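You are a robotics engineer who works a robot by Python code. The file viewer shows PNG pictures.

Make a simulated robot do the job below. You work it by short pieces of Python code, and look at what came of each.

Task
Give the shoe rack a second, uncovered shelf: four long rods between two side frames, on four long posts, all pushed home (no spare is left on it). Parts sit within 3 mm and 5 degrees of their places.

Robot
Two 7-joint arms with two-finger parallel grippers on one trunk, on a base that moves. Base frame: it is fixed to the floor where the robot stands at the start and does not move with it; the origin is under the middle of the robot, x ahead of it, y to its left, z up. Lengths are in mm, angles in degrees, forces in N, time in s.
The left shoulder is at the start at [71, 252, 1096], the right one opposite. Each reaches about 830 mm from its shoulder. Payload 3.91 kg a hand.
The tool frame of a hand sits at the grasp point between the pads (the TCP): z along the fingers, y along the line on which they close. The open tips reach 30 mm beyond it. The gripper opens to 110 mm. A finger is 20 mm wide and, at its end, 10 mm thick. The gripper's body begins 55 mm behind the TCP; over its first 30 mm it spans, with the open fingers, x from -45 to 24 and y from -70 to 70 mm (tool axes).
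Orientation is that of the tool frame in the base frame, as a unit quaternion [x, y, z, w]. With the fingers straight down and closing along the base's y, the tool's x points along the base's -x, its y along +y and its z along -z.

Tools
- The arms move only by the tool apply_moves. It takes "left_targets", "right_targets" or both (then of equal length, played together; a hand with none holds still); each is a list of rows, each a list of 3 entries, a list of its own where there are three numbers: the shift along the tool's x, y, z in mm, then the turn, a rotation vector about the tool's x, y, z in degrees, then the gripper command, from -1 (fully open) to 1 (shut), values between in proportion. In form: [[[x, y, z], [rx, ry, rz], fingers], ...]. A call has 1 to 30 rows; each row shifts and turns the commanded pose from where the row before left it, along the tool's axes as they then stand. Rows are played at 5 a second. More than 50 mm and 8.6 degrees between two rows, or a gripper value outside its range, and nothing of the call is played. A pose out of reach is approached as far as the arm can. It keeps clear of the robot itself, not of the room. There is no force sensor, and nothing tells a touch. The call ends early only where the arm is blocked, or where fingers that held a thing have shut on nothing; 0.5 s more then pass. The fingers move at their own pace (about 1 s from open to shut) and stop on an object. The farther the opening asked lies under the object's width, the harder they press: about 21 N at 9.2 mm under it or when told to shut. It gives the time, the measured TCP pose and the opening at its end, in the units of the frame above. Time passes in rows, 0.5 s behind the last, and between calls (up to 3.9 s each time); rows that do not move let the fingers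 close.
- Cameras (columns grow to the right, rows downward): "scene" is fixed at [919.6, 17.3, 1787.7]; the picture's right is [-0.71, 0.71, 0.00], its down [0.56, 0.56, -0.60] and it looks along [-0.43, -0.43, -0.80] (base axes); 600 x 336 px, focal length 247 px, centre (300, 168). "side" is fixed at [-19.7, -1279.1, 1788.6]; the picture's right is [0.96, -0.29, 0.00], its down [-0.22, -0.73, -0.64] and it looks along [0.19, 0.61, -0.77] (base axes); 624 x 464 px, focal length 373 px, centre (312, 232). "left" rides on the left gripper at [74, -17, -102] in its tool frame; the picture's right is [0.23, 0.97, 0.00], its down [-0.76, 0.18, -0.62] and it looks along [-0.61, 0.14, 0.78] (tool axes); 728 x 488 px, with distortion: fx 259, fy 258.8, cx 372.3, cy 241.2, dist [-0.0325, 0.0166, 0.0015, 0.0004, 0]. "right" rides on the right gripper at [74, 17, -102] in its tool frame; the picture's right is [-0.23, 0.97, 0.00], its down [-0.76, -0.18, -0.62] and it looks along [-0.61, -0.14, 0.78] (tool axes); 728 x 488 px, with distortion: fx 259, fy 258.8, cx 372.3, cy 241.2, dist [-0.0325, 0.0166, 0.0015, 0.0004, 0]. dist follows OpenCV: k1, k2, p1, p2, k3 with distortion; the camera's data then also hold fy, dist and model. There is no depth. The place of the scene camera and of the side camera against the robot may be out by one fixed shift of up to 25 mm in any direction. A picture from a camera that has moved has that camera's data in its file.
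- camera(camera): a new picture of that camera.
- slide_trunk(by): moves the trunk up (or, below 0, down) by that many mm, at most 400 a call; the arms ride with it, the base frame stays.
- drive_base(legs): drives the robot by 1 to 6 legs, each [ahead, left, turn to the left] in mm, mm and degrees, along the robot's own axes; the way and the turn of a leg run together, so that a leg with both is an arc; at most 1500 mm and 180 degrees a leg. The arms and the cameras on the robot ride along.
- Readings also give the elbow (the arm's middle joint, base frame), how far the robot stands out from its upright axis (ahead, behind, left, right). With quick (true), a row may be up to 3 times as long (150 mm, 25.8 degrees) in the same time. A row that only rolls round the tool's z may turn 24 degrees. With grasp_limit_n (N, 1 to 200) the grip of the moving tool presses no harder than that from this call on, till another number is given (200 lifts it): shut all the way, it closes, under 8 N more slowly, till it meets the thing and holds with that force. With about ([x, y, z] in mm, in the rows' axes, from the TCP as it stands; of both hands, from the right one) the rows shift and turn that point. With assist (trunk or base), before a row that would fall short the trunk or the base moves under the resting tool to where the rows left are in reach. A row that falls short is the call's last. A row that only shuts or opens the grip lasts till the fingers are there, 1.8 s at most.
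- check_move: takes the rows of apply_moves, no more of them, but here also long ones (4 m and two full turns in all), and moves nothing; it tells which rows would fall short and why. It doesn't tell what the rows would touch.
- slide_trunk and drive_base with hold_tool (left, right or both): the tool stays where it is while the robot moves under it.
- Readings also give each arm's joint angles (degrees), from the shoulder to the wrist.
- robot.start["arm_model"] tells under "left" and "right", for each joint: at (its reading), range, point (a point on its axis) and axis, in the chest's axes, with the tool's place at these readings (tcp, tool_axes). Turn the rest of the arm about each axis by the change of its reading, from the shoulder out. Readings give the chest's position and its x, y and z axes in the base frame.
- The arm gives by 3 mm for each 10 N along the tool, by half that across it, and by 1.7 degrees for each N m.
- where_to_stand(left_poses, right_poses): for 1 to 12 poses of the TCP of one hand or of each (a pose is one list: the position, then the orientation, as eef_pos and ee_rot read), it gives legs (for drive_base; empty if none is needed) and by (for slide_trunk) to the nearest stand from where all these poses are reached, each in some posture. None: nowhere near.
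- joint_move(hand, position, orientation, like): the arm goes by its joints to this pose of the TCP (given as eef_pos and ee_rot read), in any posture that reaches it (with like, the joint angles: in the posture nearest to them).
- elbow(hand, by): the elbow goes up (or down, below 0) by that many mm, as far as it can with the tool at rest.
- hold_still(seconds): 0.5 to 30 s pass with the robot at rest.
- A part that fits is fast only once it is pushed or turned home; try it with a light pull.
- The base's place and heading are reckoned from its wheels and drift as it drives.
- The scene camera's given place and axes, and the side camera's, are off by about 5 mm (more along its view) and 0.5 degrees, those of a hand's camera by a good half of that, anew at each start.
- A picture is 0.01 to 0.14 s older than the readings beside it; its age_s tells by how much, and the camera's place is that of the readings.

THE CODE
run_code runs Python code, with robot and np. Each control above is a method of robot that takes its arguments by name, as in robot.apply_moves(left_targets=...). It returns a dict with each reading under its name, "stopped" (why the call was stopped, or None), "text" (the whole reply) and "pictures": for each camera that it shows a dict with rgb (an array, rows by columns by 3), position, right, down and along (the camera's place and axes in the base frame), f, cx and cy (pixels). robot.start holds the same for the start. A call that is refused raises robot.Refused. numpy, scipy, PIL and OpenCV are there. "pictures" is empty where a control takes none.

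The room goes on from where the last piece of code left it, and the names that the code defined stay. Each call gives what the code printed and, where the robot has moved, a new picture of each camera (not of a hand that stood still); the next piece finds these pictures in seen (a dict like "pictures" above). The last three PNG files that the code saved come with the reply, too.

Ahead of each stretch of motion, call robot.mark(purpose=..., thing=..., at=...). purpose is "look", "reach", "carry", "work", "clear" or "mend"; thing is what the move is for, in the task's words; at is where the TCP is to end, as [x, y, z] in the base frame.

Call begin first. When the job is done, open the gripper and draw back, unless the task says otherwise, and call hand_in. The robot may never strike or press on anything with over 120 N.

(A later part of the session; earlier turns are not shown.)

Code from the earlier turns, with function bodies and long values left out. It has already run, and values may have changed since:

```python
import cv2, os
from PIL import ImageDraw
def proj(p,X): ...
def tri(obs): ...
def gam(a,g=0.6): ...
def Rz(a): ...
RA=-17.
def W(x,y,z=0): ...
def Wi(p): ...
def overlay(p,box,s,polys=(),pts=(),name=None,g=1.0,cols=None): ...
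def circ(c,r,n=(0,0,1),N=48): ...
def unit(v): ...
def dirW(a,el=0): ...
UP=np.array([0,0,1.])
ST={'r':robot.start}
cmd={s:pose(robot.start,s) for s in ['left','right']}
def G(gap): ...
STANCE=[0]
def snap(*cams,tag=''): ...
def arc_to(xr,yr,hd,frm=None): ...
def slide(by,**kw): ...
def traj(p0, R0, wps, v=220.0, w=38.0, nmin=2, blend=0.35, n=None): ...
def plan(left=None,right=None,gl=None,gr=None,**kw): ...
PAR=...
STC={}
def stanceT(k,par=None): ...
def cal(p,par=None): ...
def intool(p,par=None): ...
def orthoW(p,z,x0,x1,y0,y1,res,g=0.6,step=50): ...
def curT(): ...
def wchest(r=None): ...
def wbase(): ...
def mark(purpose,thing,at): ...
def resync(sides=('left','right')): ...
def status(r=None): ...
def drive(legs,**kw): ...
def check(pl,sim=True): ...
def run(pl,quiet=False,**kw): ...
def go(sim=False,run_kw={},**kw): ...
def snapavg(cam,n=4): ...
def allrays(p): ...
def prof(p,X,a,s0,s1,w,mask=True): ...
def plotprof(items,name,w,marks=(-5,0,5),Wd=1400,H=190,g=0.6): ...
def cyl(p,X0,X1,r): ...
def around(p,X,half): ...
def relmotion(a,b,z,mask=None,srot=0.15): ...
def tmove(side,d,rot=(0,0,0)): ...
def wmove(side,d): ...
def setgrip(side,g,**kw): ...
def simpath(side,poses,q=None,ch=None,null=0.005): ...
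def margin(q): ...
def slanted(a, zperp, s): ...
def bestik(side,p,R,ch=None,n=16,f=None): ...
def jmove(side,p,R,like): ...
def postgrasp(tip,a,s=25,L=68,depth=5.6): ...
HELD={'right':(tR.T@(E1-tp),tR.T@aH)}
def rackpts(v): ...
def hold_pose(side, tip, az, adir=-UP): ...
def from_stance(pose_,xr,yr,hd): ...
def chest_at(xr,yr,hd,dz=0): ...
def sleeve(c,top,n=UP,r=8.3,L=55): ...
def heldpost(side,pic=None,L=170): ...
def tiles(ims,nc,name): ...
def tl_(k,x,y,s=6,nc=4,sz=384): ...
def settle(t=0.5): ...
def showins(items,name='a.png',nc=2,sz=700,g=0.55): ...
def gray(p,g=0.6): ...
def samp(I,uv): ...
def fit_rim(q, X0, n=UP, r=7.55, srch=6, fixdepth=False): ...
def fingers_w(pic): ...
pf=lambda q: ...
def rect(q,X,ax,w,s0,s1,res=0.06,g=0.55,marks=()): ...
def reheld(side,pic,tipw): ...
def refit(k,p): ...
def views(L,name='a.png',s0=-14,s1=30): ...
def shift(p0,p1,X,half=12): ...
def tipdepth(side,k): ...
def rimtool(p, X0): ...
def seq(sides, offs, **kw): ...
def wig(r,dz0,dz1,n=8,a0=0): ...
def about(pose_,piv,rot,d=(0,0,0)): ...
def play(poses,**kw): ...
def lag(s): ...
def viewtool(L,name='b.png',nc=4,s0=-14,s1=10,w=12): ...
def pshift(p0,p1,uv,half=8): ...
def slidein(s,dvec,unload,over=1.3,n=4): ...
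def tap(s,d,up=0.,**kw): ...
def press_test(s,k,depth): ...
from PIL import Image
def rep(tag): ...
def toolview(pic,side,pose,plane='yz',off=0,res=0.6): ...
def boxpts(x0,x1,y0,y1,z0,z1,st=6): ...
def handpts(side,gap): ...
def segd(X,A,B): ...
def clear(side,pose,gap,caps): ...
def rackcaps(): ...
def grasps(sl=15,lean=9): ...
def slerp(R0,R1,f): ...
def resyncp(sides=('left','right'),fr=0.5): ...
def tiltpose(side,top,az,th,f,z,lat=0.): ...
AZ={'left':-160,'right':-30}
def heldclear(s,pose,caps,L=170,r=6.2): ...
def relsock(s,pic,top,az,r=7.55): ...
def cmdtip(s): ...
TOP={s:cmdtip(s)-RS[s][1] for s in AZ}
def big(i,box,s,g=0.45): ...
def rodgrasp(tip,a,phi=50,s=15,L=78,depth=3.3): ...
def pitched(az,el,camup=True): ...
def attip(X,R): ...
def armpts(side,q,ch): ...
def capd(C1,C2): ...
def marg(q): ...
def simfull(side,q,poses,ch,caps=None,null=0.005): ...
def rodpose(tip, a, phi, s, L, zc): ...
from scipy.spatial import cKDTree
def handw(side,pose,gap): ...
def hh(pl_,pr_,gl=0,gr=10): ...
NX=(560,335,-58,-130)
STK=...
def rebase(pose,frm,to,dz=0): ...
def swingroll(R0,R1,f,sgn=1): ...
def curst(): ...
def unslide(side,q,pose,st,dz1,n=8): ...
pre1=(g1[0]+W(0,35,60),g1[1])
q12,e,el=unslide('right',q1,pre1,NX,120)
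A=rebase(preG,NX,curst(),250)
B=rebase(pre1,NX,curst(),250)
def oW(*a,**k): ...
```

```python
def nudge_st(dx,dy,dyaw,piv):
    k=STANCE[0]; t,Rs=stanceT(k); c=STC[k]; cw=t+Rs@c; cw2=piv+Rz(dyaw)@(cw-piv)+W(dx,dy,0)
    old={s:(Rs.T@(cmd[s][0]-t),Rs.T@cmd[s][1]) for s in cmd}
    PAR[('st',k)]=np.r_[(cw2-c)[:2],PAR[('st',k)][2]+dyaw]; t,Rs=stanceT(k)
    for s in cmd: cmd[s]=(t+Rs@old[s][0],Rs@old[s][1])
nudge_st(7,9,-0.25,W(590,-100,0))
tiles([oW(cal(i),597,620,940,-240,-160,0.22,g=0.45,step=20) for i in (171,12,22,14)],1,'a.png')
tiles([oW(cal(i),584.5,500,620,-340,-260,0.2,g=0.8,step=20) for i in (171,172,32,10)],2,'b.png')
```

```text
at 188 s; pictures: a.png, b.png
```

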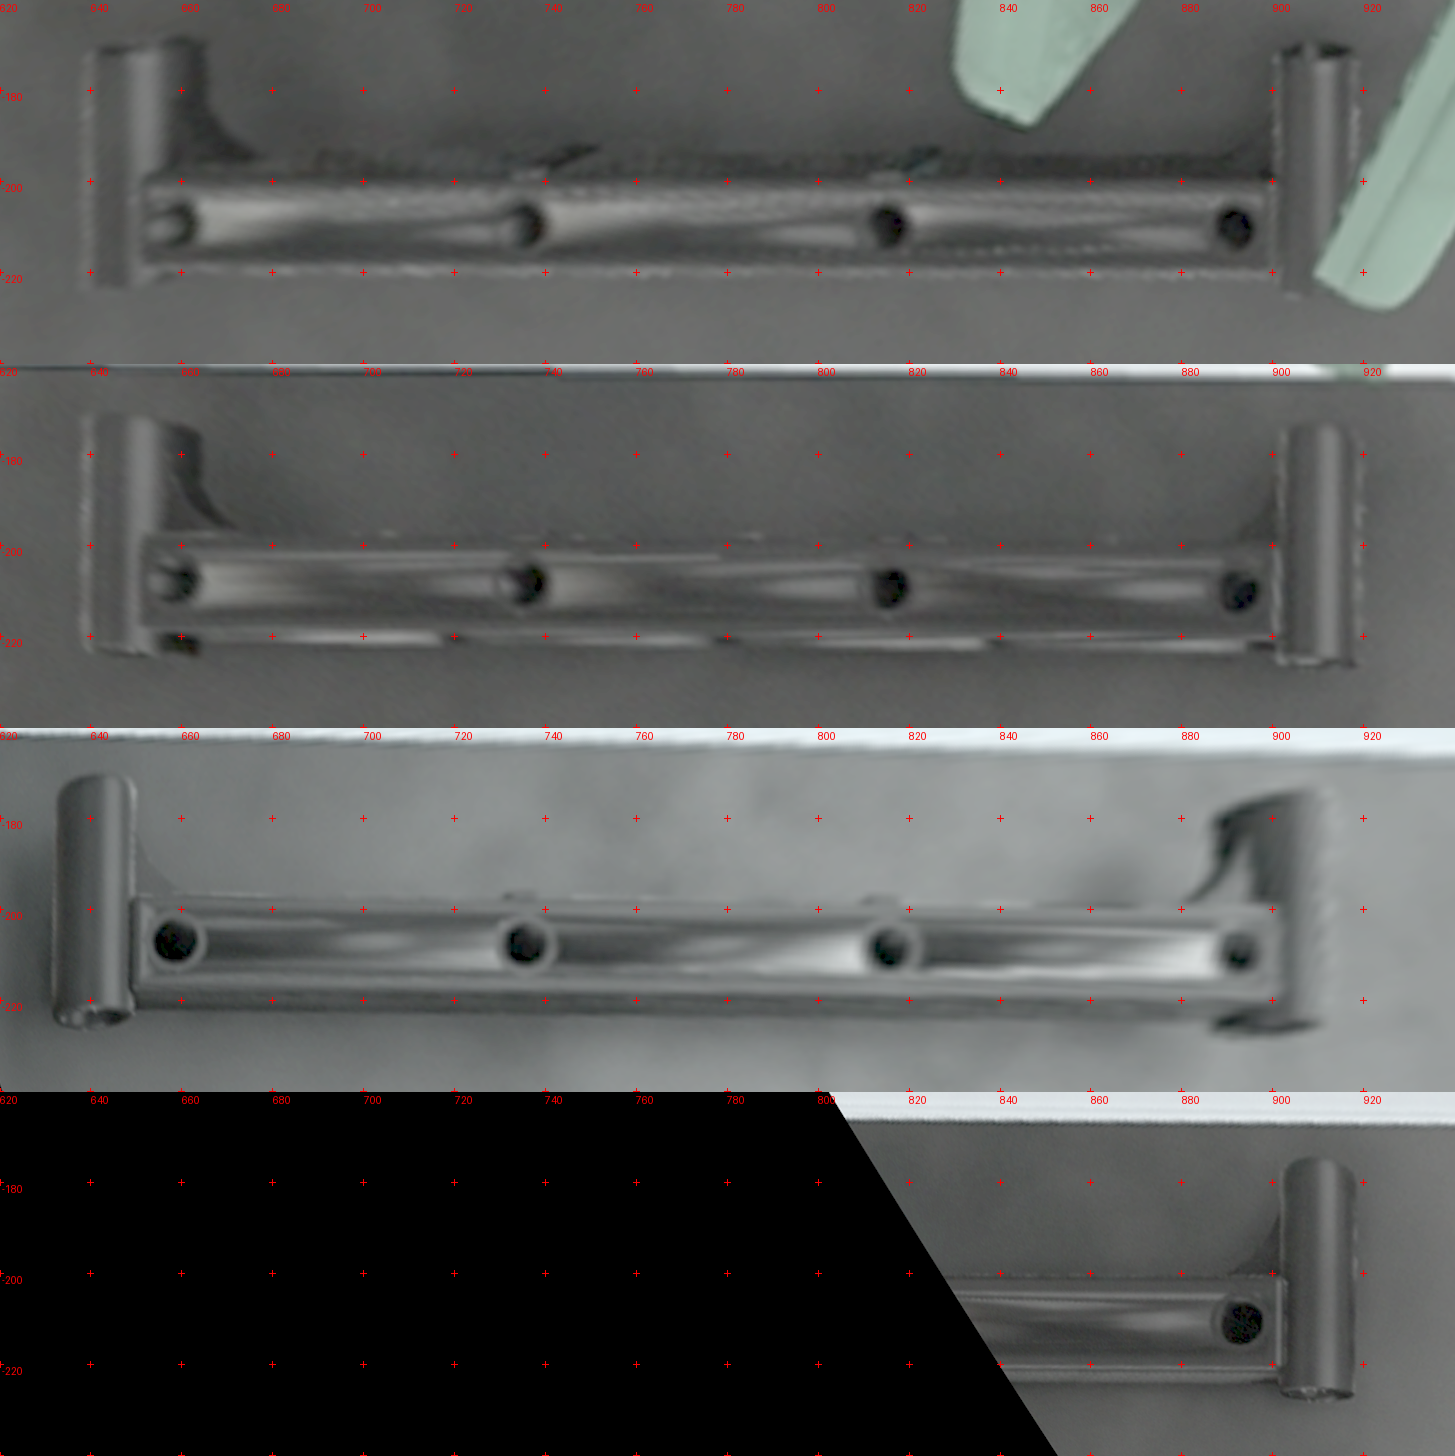

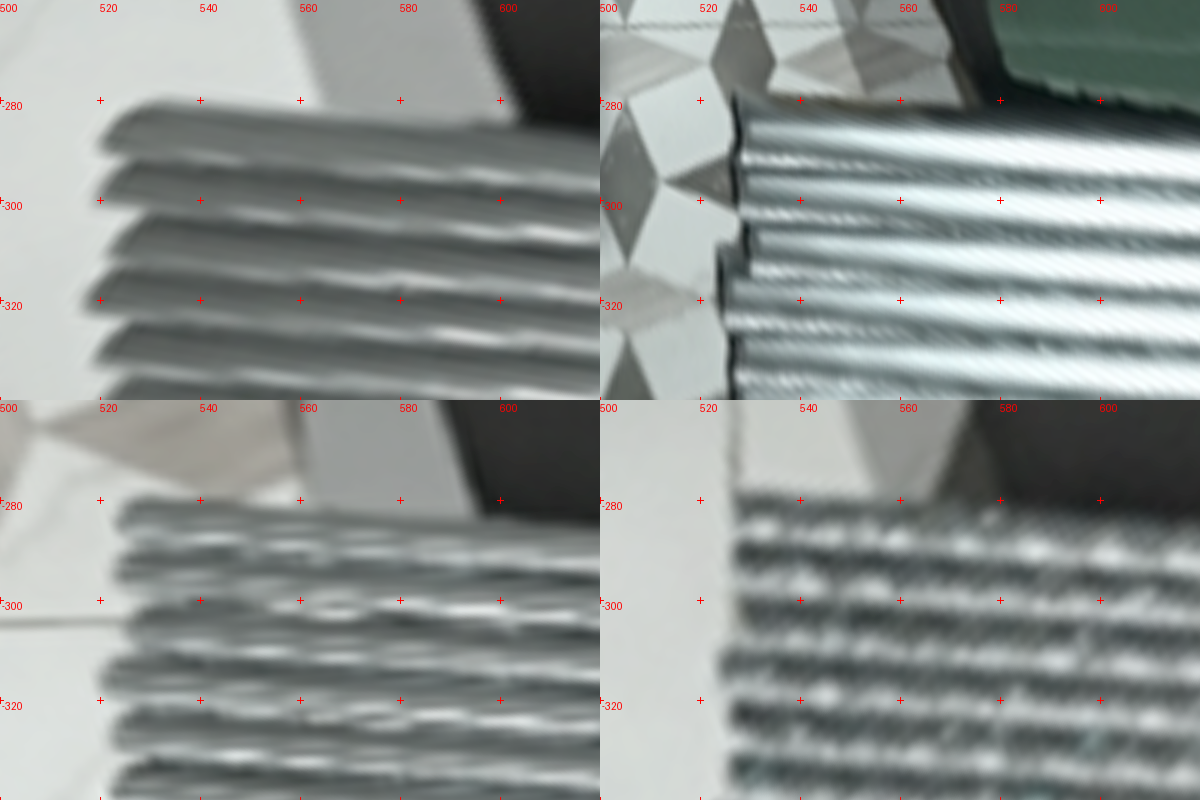

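```python
nudge_st(0.5,1.9,-0.3,W(600,-220,0))
HO=[W(658.7,-207.2,597),W(735.6,-208.1,597),W(815.6,-209.1,597),W(892.6,-210.1,597)]
tiles([rect(cal(172),W(527.5,-283.3,584.3),dirW(175.9),30,-300,15,0.3,g=0.8),rect(cal(171),W(527.5,-283.3,584.3),dirW(175.9),60,-640,15,0.62,g=0.8)],2,'b.png')
a=dirW(175.9); tip=W(527.5,-283.3,584.3)
g1,_=rodpose(tip,a,45,0,12,27.8); p1=(g1[0]-g1[1][:,2]*14,g1[1])
guard=attip(W(907,-185,606.2),pitched(-118,-35)); gup=(guard[0]+7*UP,guard[1])
pl=plan(left=[gup],right=[p1],gl=1,gr=G(16),v=130); ok=check(pl,True)
q,info=simfull('left',np.array(ST['r']['left_joint angles']),pl['left'][0],wchest(),STK); print(info,capd(armpts('left',q,wchest()),STK))
if ok and info['c']>25:
    mark('reach','long rod',g1[0]); run(pl); l,r_=snapavg('left',2),snapavg('right',2)
    tiles([overlay(cal(r_),(250,100,500,300),3,cyl(cal(r_),tip,tip-300*a,4.75),g=0.8),overlay(cal(l),(250,100,500,300),3,[circ(HO[3],5,UP)]+cyl(cal(l),W(909,-173,588.3),W(908.4,-225,588.3),8.4),g=0.5)],2,'a.png')
```

```text
sim left 5 [ 919. -163.  630.] q [ 122.   23. -125.   86.  -33.   -5.  -57.] err 0.0 elbow [1099.  194.  927.]
   sim right 5 [ 542. -255.  614.] q [ 35.  26. -14. 121. -12. -86. -33.] err 0.1 elbow [305.  48. 669.]
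check: 6 rows; every row is in reach
{'m': 13, 'e': np.float64(0.0), 'c': 56, 's6': 5, 'dq': 4} 36.65133234898609
t 189.5 stopped: None | base [581.5 352.3] -58.3 chest [620.3 285.4 983.9] trunk [-231.0, 283.0]
  left room [ 917.9 -162.2  630.8] off cmd [-0.7  1.1  0.4] [-0.14, 0.1, -0.25] gap 0.0 q [ 122   23 -125   86  -33   -4  -57] elbow [1102.  195.  927.]
  right room [ 542.1 -254.4  613.9] off cmd [0.5 0.3 0. ] [-0.05, -0.24, 0.01] gap 15.7 q [ 35  26 -14 121 -12 -86 -33] elbow [304.  49. 669.]
pic left 174
pic right 175
at 189 s; pictures: scene, right, left, side, b.png, a.png
```

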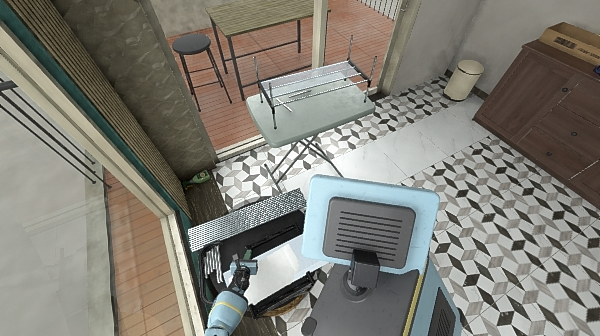

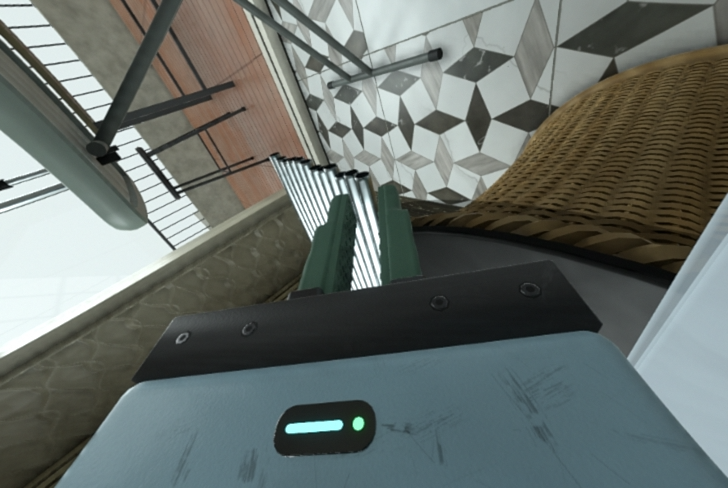

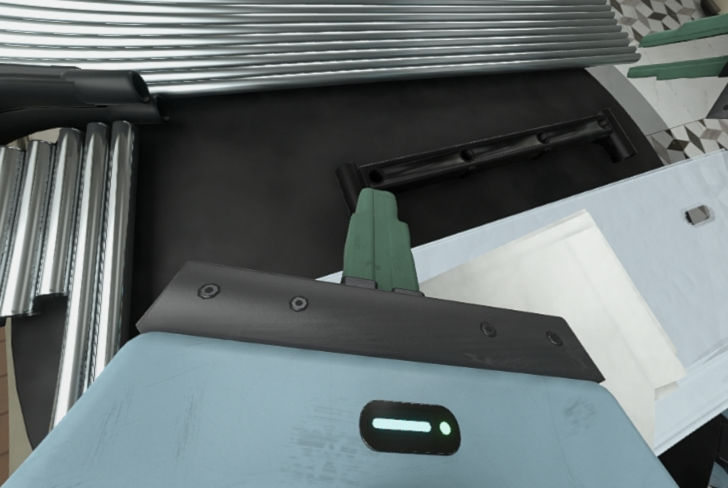

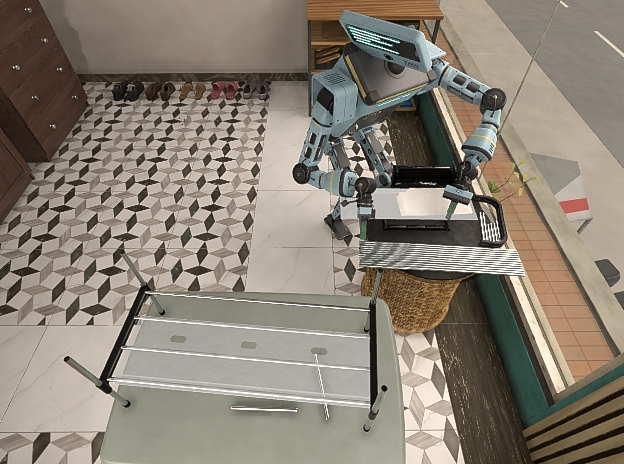

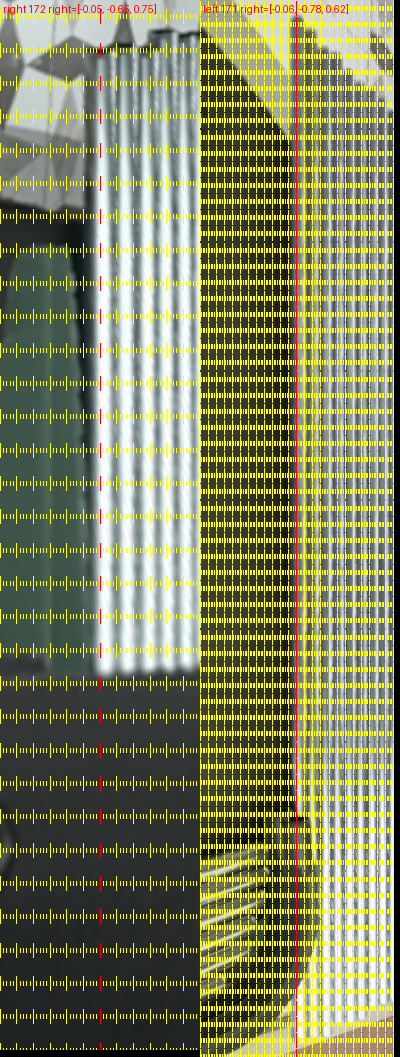

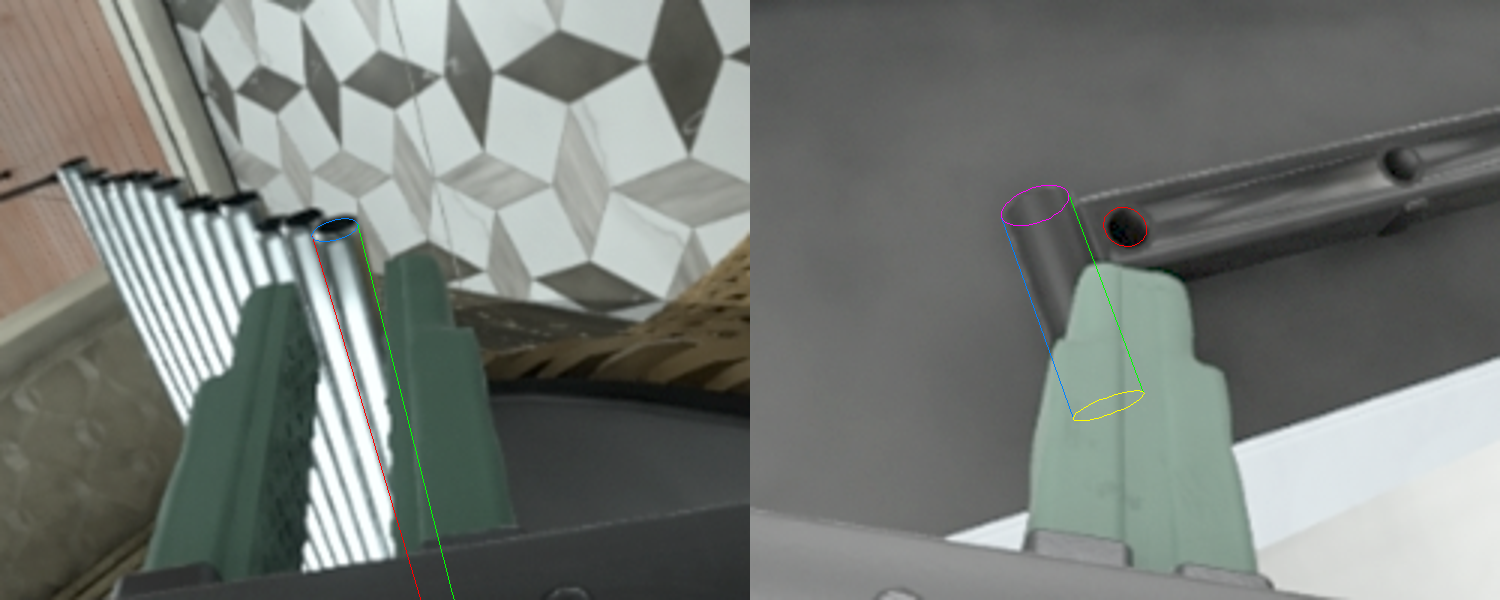

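```python
go(left=[(guard[0]+W(0.5,-1,0.3),guard[1])],right=[g1],n=2,run_kw=dict(quiet=True))
setgrip('right',1,grasp_limit_n=6)
r0=snap('right')
gap=ST['r']['right_finger_gap']
if 8<gap<11:
    mark('work','long rod',g1[0]+95*a)
    go(right=[wmove('right',95*a+W(0,1.0,0.3))],v=130)
l,r_=snapavg('left',2),snapavg('right',2)
tiles([overlay(cal(r0),(250,100,500,300),3,[],g=0.8),overlay(cal(r_),(250,100,500,300),3,[],g=0.8)],2,'a.png')
```

```text
check: 2 rows; every row is in reach
t 191.7 stopped: None | base [581.6 352.1] -58.3 chest [619.5 285.2 983.8] trunk [-231.0, 283.0]
  left room [ 918.  -165.3  623.6] off cmd [-1.  -1.  -0.1] [-0.15, 0.08, -0.24] gap 0.0 q [ 120   23 -124   84  -34   -4  -58] elbow [1096.  194.  917.]
  right room [ 539.8 -266.2  603.1] off cmd [-1.1 -1.7 -0.8] [-0.03, 0.12, 0.22] gap 8.9 q [ 36  26 -14 118 -12 -83 -33] elbow [307.  45. 669.]
pics [('right', 176)]
check: 5 rows; every row is in reach
t 193.0 stopped: None | base [581.5 352.3] -58.3 chest [619.4 285.1 983.8] trunk [-231.0, 283.0]
  left room [ 918.8 -164.7  623.6] off cmd [-0.2 -0.4 -0.1] [-0.13, 0.21, -0.28] gap 0.0 q [ 120   23 -124   84  -34   -4  -58] elbow [1096.  194.  917.]
  right room [ 445.6 -257.8  603.3] off cmd [-0.5 -1.  -1. ] [-0.07, 0.01, 0.38] gap 8.9 q [ 20  36  -1 124  -3 -75 -32] elbow [225.  76. 705.]
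pic left 177
pic right 178
at 193 s; pictures: scene, right, left, side, a.png
```

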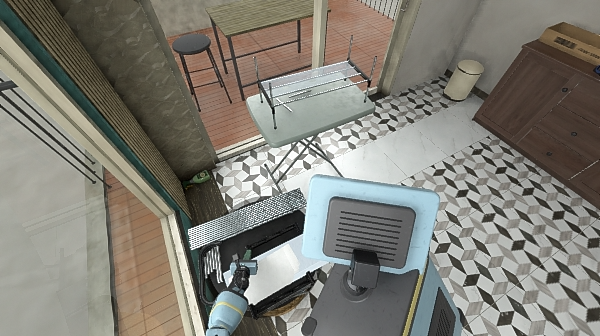

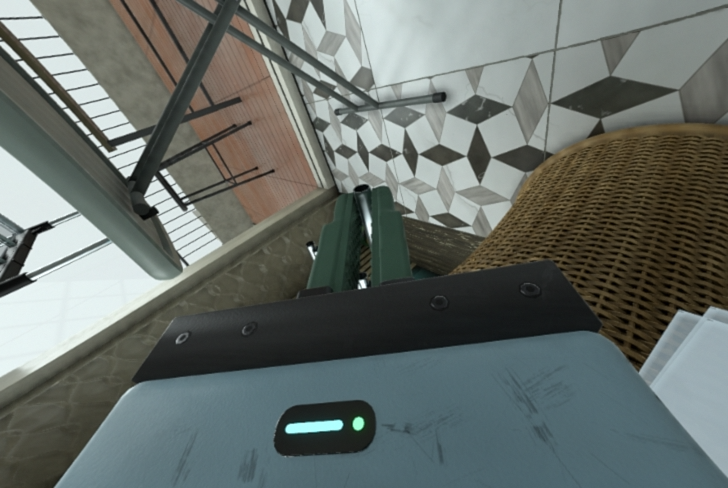

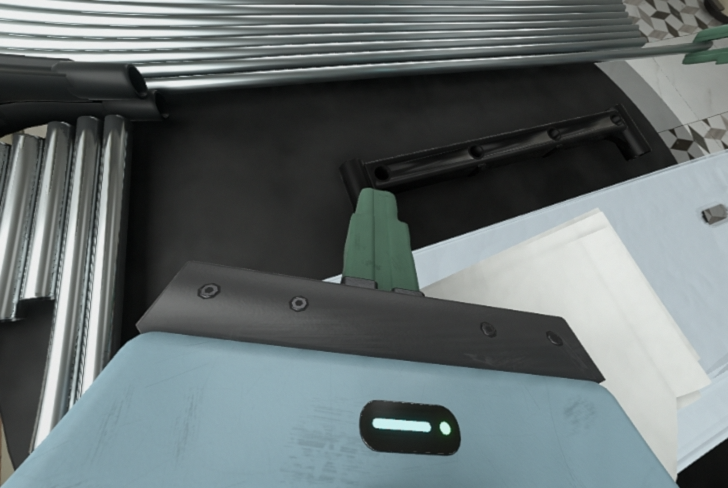

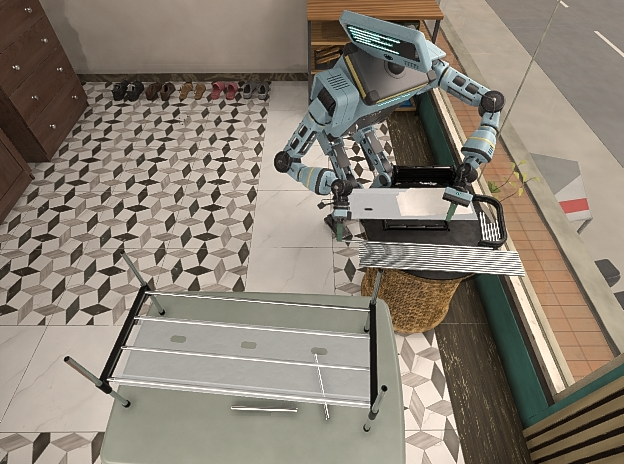

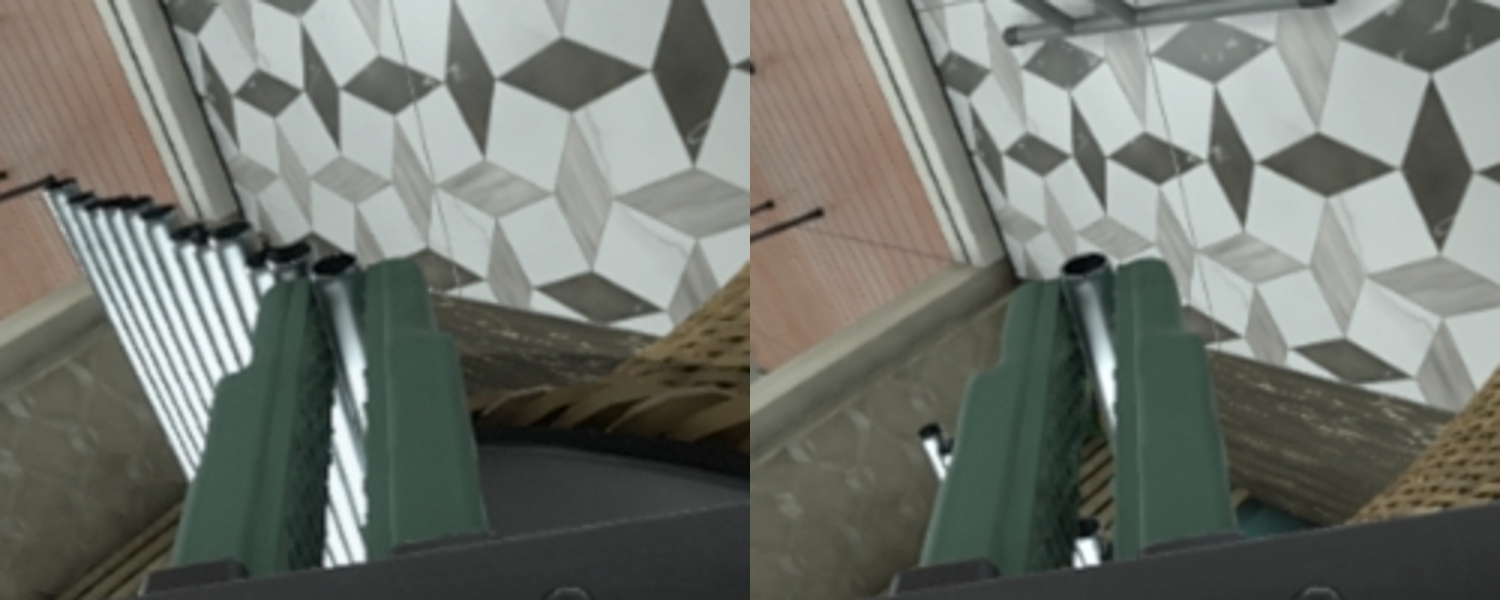

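```python
tip2=tip+95.3*a+W(0,0.4,0)
g2,H=rodpose(tip2,a,40,22,75,16)
mark('reach','long rod',g2[0])
setgrip('right',G(18),quiet=True,grasp_limit_n=200)
go(right=[g2],sim=True,run_kw=dict(quiet=True)); r0=snapavg('right',2)
setgrip('right',1); r1=snapavg('right',2)
HELD['right']=H
tiles([rect(intool(p),H[0],-H[1],20,-10,130,0.16,g=0.8) for p in (r0,r1)],2,'a.png')
RL=630.
def overtable(X):
    Xr=X@Rz(RA); m=(np.hypot(Xr[:,0]-838,Xr[:,1]+175)<305)|((Xr[:,0]>460)&(Xr[:,1]>-160)&(Xr[:,1]<42))
    return round(Xr[m][:,2].min()) if m.any() else 999
F1C=[(HO[0]-9*UP,HO[3]-9*UP,13),(W(642,-170,588),W(642,-223,588),9),(W(909,-173,588),W(909,-225,588),9)]
STAND=[]
def rodpath(k,az,g2):
    hv=tiltpose('right',HO[k],az,20,-1.5,9)
    w1=about(g2,g2[0],np.cross(a,UP)*-5,45*a+25*UP)
    w3=(hv[0]-dirW(az)*25+28*UP,hv[1])
    R2=slerp(g2[1],hv[1],0.6); w2=(w1[0]*0.65+w3[0]*0.35+45*UP,R2)
    return [w1,w2,w3,hv]
def rodcheck(ps):
    LH=cKDTree(handw('left',cmd['left'],0)); out=[]
    for x in ps:
        X=handw('right',x,10); tt,d=HELD['right']; Y=x[0]+(tt-np.outer(np.linspace(0,RL,100),d))@x[1].T
        out.append((overtable(X),overtable(Y),int(min(clear('right',x,10,F1C+STK+STAND))),int(LH.query(np.vstack([X,Y]))[0].min()),int(min([segd(Y,A,B).min()-10 for A,B,_ in STAND]+[999])),*np.round(Wi(Y[-1])).astype(int).tolist()))
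    print('hand z, rod z, hand clr, left clr, rod-rod, top'); print(np.array(out).T)
AZR=-28
pl=plan(right=rodpath(3,AZR,cmd['right']),v=170,w=32); ok=check(pl,True); rodcheck(pl['right'][0])
print(simfull('right',np.array(ST['r']['right_joint angles']),pl['right'][0],wchest(),STK)[1])
```

```text
sim right 3 [ 514. -272.  596.] q [  45.   23.  -19.  108.  -21. -104.  -34.] err 0.0 elbow [348.  13. 669.]
check: 4 rows; every row is in reach
pic right 179
t 195.6 stopped: None | base [581.5 352.3] -58.3 chest [619.4 285.1 983.8] trunk [-231.0, 283.0]
  left room [ 918.8 -164.7  623.6] off cmd [-0.3 -0.4 -0.1] [-0.14, 0.12, -0.23] gap 0.0 q [ 120   23 -124   84  -34   -4  -58] elbow [1096.  194.  917.]
  right room [ 512.8 -272.7  594.6] off cmd [-1.1 -0.3 -1. ] [-0.36, 0.13, -0.02] gap 9.0 q [  45   23  -19  108  -21 -103  -34] elbow [347.  17. 669.]
pic right 180
   sim right 6 [ 584. -251.  681.] q [  48.   14.   -3.  123.    4. -107.  -33.] err 0.0 elbow [396.  19. 660.]
   sim right 12 [ 768. -222.  708.] q [ 57.  -5.  -9. 113.   5. -94. -22.] err 0.0 elbow [515.  39. 669.]
   sim right 17 [ 903. -216.  687.] q [ 62. -14. -13.  91.   5. -72. -15.] err 0.0 elbow [573.  46. 693.]
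check: 18 rows; every row is in reach
hand z, rod z, hand clr, left clr, rod-rod, top
[[ 598  636  636  655  625  635  646  656  663  668  671  674  677  680  683  686  672  660]
 [ 594  616  634  645  649  650  639  628  631  632  632  631  631  632  632  633  619  606]
 [  75  106  104   96   96   83   73   68   67   71   72   74   76   78   82   85   73   63]
 [ 115  118  137  137  142  160  179  188  190  184  171  154  128  104   81   47   23   22]
 [ 999  999  999  999  999  999  999  999  999  999  999  999  999  999  999  999  999  999]
 [1046 1022 1031 1041 1045 1043 1038 1034 1033 1035 1041 1047 1051 1055 1057 1059 1072 1082]
 [-320 -317 -312 -307 -303 -302 -301 -301 -301 -300 -299 -298 -298 -298 -298 -299 -305 -311]
 [ 608  659  725  794  861  926  985 1034 1075 1107 1131 1153 1173 1191 1207 1221 1211 1198]]
{'m': 8, 'e': np.float64(0.0), 'c': 48, 's6': 72, 'dq': 6}
at 196 s; pictures: scene, right, side, a.png
```

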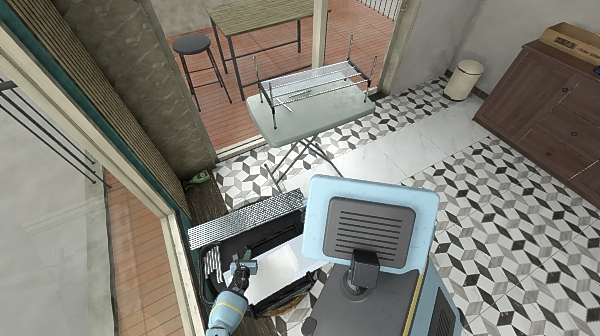

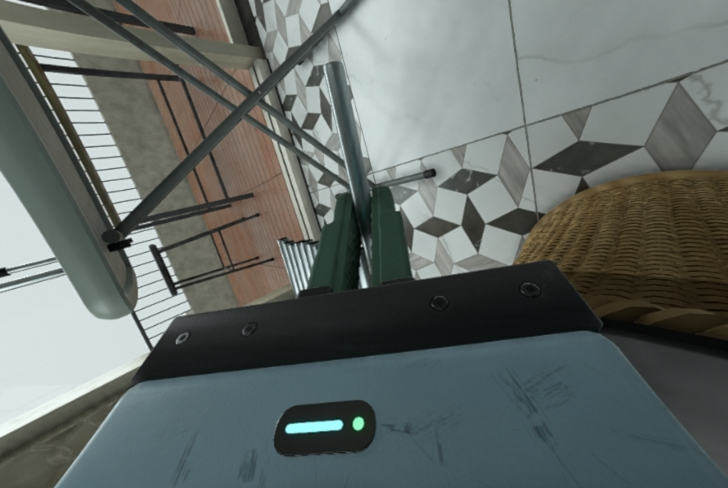

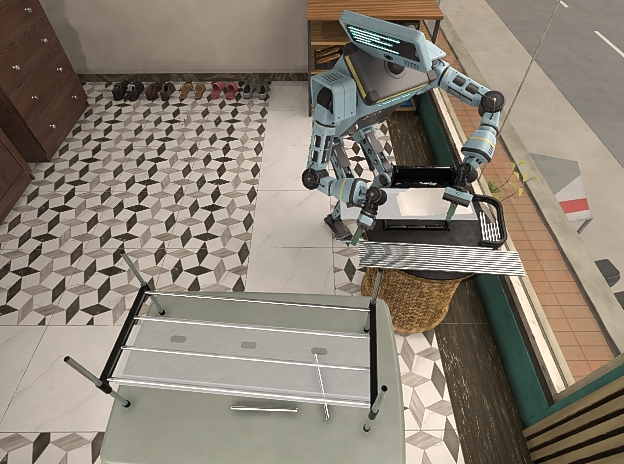

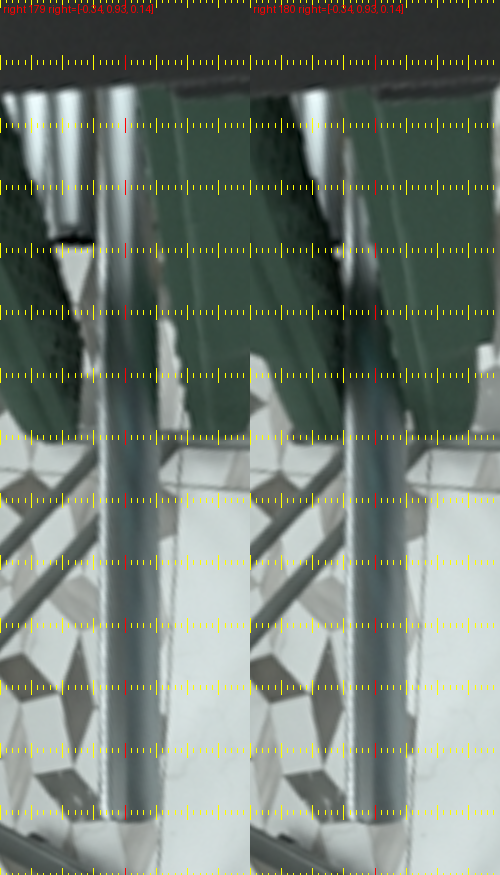

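```python
HELD['right']=(H[0]+1.2*H[1],H[1])
COV=[(W(468,y,580),W(1060,y,580),5) for y in (38,0,-40,-80,-120,-150)]
def rodpath(k,az,g2):
    hv=tiltpose('right',HO[k],az,20,-1.5,9)
    w0=(g2[0]+48*a+2*UP,g2[1])
    w3=(hv[0]-dirW(az)*20+22*UP,hv[1])
    R2=slerp(g2[1],hv[1],0.6); w2=(w0[0]*0.65+w3[0]*0.35+55*UP,R2)
    return [w0,w2,w3,hv]
pl=plan(right=rodpath(3,AZR,cmd['right']),v=170,w=32); ok=check(pl,True); rodcheck(pl['right'][0])
q,info=simfull('right',np.array(ST['r']['right_joint angles']),pl['right'][0],wchest(),STK+COV); print(info)
ps=traj(*pl['right'][0][-1],[tiltpose('right',HO[3],AZR,0,0,-15)],n=7); q,info2=simfull('right',q,ps,wchest(),STK+COV); print(q,info2); rodcheck(ps)
if ok and info['c']>20:
    mark('carry','long rod',pl['right'][0][-1][0]); run(pl); settle(0.7)
    l,r_,sd=snapavg('left',3),snapavg('right',3),snapavg('side',3)
    def heldrod(pic=None): return heldpost('right',pic,RL)
    _=showins([(p,HO[3]+5*UP,36,lambda q: cyl(q,*heldpost('right',r_,60),4.95)+[circ(HO[3],5,UP)]) for p in (l,r_)]+[(p,HO[3]+5*UP,36,lambda q:[]) for p in (l,r_)],sz=560,g=0.5)
```

```text
sim right 6 [ 568. -254.  663.] q [  47.   16.   -4.  122.    1. -105.  -33.] err 0.0 elbow [380.  22. 660.]
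   sim right 12 [ 737. -229.  700.] q [ 55.  -2.  -8. 115.   6. -97. -23.] err 0.0 elbow [495.  35. 665.]
   sim right 18 [ 904. -216.  688.] q [ 62. -14. -13.  91.   5. -72. -15.] err 0.0 elbow [574.  46. 694.]
check: 19 rows; every row is in reach
hand z, rod z, hand clr, left clr, rod-rod, top
[[ 589  616  611  631  627  617  628  640  649  656  662  665  668  671  674  677  681  673  661]
 [ 585  589  607  622  632  637  637  627  620  623  624  625  624  625  625  626  627  618  606]
 [  71   95   94   88   83   86   72   64   59   61   65   67   68   70   73   76   79   73   64]
 [ 118  115  111  131  134  139  157  175  184  186  181  168  150  125  101   79   49   23   22]
 [ 999  999  999  999  999  999  999  999  999  999  999  999  999  999  999  999  999  999  999]
 [1043 1018 1031 1044 1050 1051 1047 1041 1036 1034 1036 1042 1048 1053 1057 1060 1063 1072 1082]
 [-320 -317 -312 -307 -304 -302 -301 -301 -301 -301 -301 -300 -300 -300 -300 -300 -301 -305 -311]
 [ 585  597  659  728  797  863  927  983 1030 1069 1100 1125 1146 1165 1183 1199 1213 1210 1198]]
{'m': 9, 'e': np.float64(0.0), 'c': 25, 's6': 72, 'dq': 6}
[ 48.6  -9.  -13.2  97.3  16.7 -45.8 -23.4] {'m': 9, 'e': np.float64(0.0), 'c': 25, 's6': 46, 'dq': 5}
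hand z, rod z, hand clr, left clr, rod-rod, top
[[ 659  656  644  632  620  608  603]
 [ 604  599  595  591  587  584  582]
 [  62   59   55   52   48   45   43]
 [  22   22   22   22   22   22   22]
 [ 999  999  999  999  999  999  999]
 [1066 1036 1004  973  941  909  893]
 [-302 -286 -269 -253 -236 -219 -210]
 [1202 1208 1212 1214 1215 1213 1212]]
t 199.9 stopped: None | base [581.5 352.3] -58.3 chest [619.4 285.  983.8] trunk [-231.0, 283.0]
  left room [ 918.8 -164.8  623.6] off cmd [-0.3 -0.5 -0.1] [-0.14, 0.12, -0.24] gap 0.0 q [ 120   23 -124   84  -34   -4  -58] elbow [1096.  194.  917.]
  right room [ 902.3 -215.7  686. ] off cmd [-1.5  0.4 -2.3] [-0.16, -0.1, 0.27] gap 9.0 q [ 63  -9 -17  91   8 -72 -10] elbow [558.  27. 692.]
pic left 181
pic right 182
pic side 183
at 201 s; pictures: scene, right, side, a.png
```

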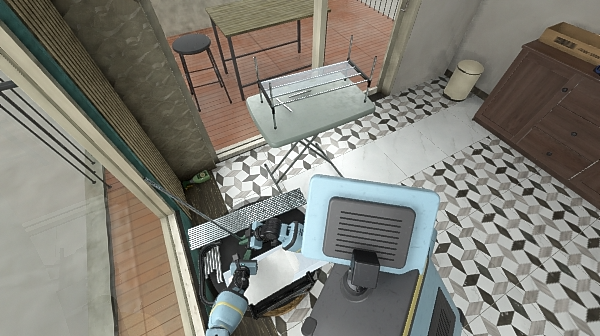

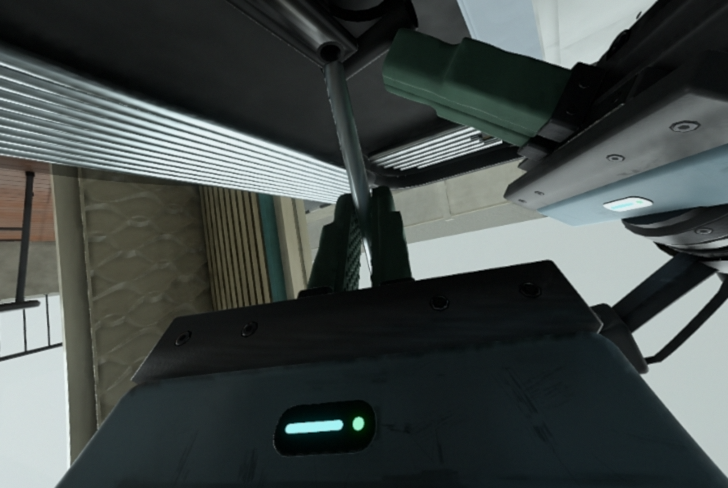

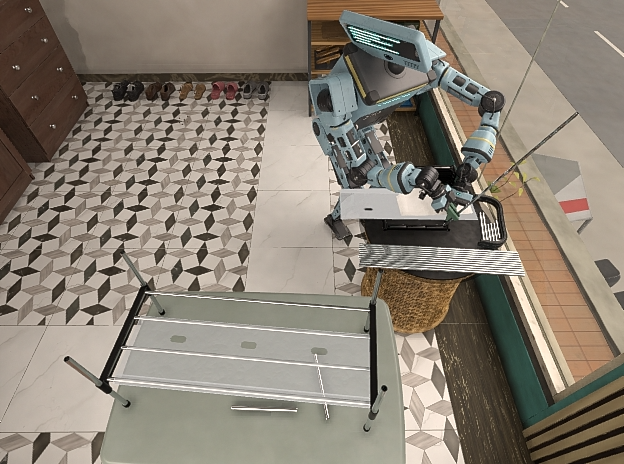

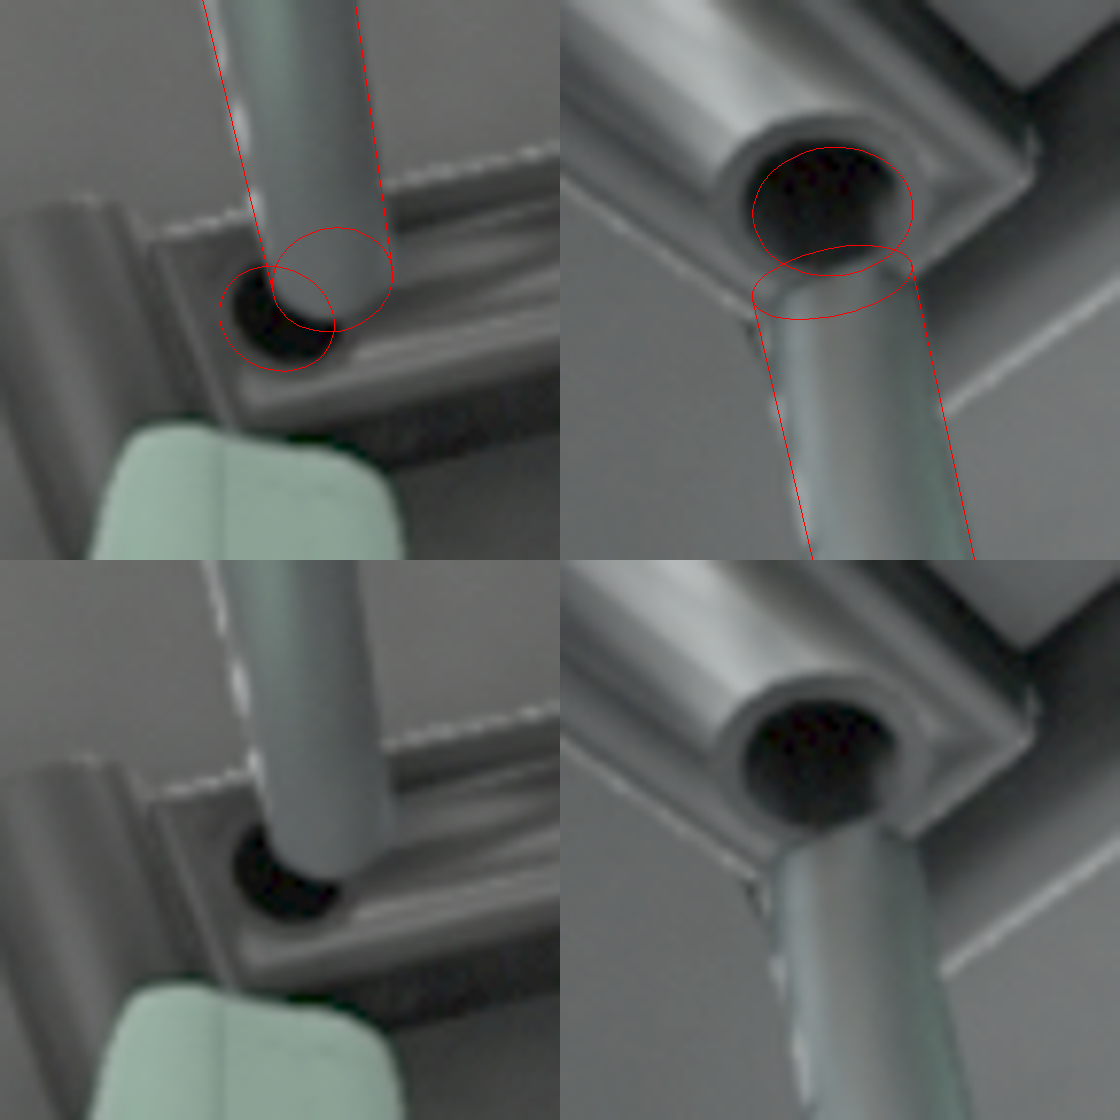

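```python
U=_
Hh,e1=tri([(cal(l),*U(0,288,313)),(cal(r_),*U(1,822,203))]); Tt,e2=tri([(cal(l),*U(0,333,270)),(cal(r_),*U(1,837,296))])
F=dirW(AZR); Lt=np.cross(F,UP); t=Tt-Hh
print(Wi(Hh),e1,Wi(Tt),e2,'f,lat,z',np.round([t@F,t@Lt,t[2]],2).tolist(),'model tip',Wi(heldpost('right',r_)[1]))
def strip(q,A,B,w=20,res=(0.2,0.7),g=0.7,ext=20):
    ax=unit(B-A); L=np.linalg.norm(B-A); n=-unit(np.cross(A-q['position'],ax)); T,Sx=np.meshgrid(np.arange(-w,w,res[0]),np.arange(L+ext,-ext,-res[1]))
    uv=proj(q,A+np.outer(T.ravel(),n)+np.outer(Sx.ravel(),ax)).astype(np.float32)
    I=cv2.remap(q.get('fl',q['rgb']).astype(np.float32),uv[:,0].reshape(T.shape),uv[:,1].reshape(T.shape),cv2.INTER_CUBIC)
    im=Image.fromarray(gam(I.clip(0,255),g)); d=ImageDraw.Draw(im)
    for sv in list(np.arange(0,L,100))+[L]:
        v=(L+ext-sv)/res[1]
        for x in range(-int(w/5)*5,int(w)+1,5): u=(x+w)/res[0]; d.line([u,v-5,u,v+5],fill=(255,0,0) if x==0 else (255,255,0))
    d.text((3,3),'%s %d r=%s'%(q['cam'],q['id'],np.round(Wi(n),2).tolist()),fill=(255,0,0)); return im
sc=snapavg('scene',3); B,A=heldpost('right',r_,RL)
tiles([strip(cal(p),A,B) for p in (sd,sc,l,r_)],4,'a.png')
```

```text
[ 891.5 -210.2  597. ] [0.2, 0.2] [ 889.9 -209.   605. ] [0.2, 0.2] f,lat,z [-2.0, -0.3, 8.03] model tip [ 889.8 -208.9  604.1]
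pic scene 184
at 201 s; pictures: a.png
```

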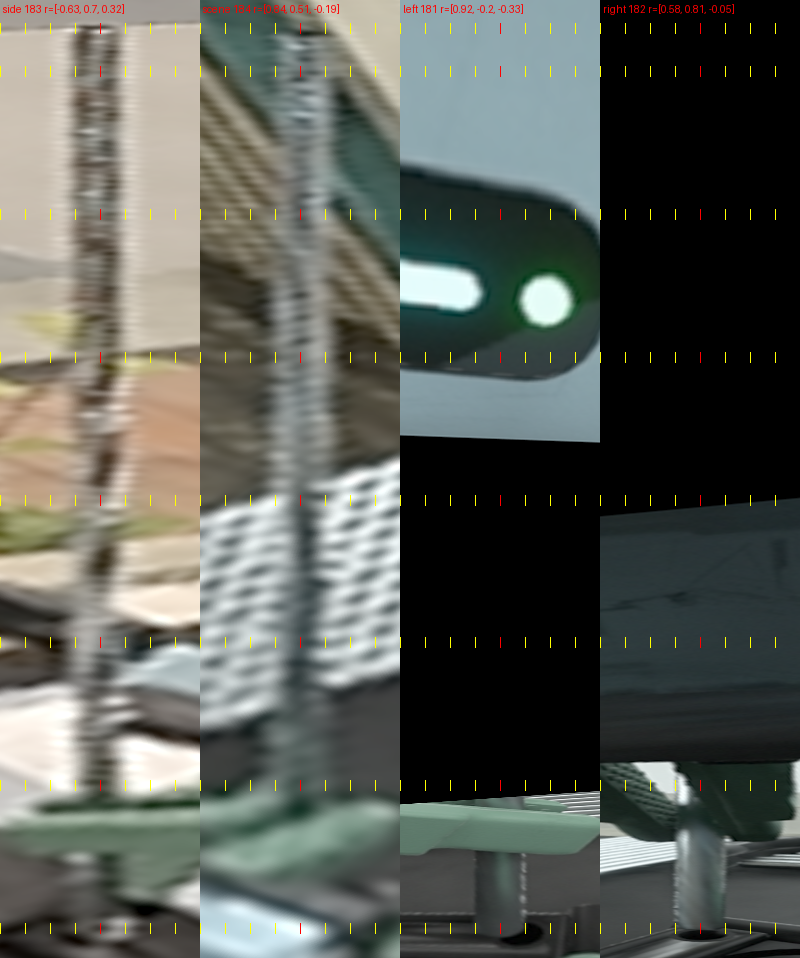

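```python
s='right'; HELD[s]=(HELD[s][0]-0.9*HELD[s][1],HELD[s][1]); TOP[s]=cmdtip(s)-t; AZ[s]=AZR
mark('work','long rod',tiltpose(s,TOP[s],AZR,0,0,-14)[0])
play({s:[tiltpose(s,TOP[s],AZR,*x) for x in [(20,-1.6,4.2),(20,-1.5,2),(20,-0.9,0.8),(19,0.4,-0.2)]]})
def look2(X,hf=36):
    l,r_=snapavg('left',2),snapavg('right',2)
    U=showins([(p,X,hf,lambda q: cyl(q,*heldpost('right',r_,60),4.95)+[circ(X,5,UP)]) for p in (l,r_)]+[(p,X,hf,lambda q:[]) for p in (l,r_)],sz=560,g=0.5)
    return l,r_,U
l,r_,U=look2(Hh)
```

```text
t 201.6 stopped: None | base [581.5 352.3] -58.3 chest [619.4 285.  983.8] trunk [-231.0, 283.0]
  left room [ 918.8 -164.8  623.6] off cmd [-0.3 -0.5 -0.1] [-0.14, 0.12, -0.24] gap 0.0 q [ 120   23 -124   84  -34   -4  -58] elbow [1096.  194.  917.]
  right room [ 902.4 -216.4  677.6] off cmd [-2.1  0.3 -2.7] [0.04, 0.12, 0.2] gap 9.0 q [ 62  -9 -17  91   8 -69 -11] elbow [553.  29. 688.]
pic left 185
pic right 186
at 202 s; pictures: scene, right, side, a.png
```

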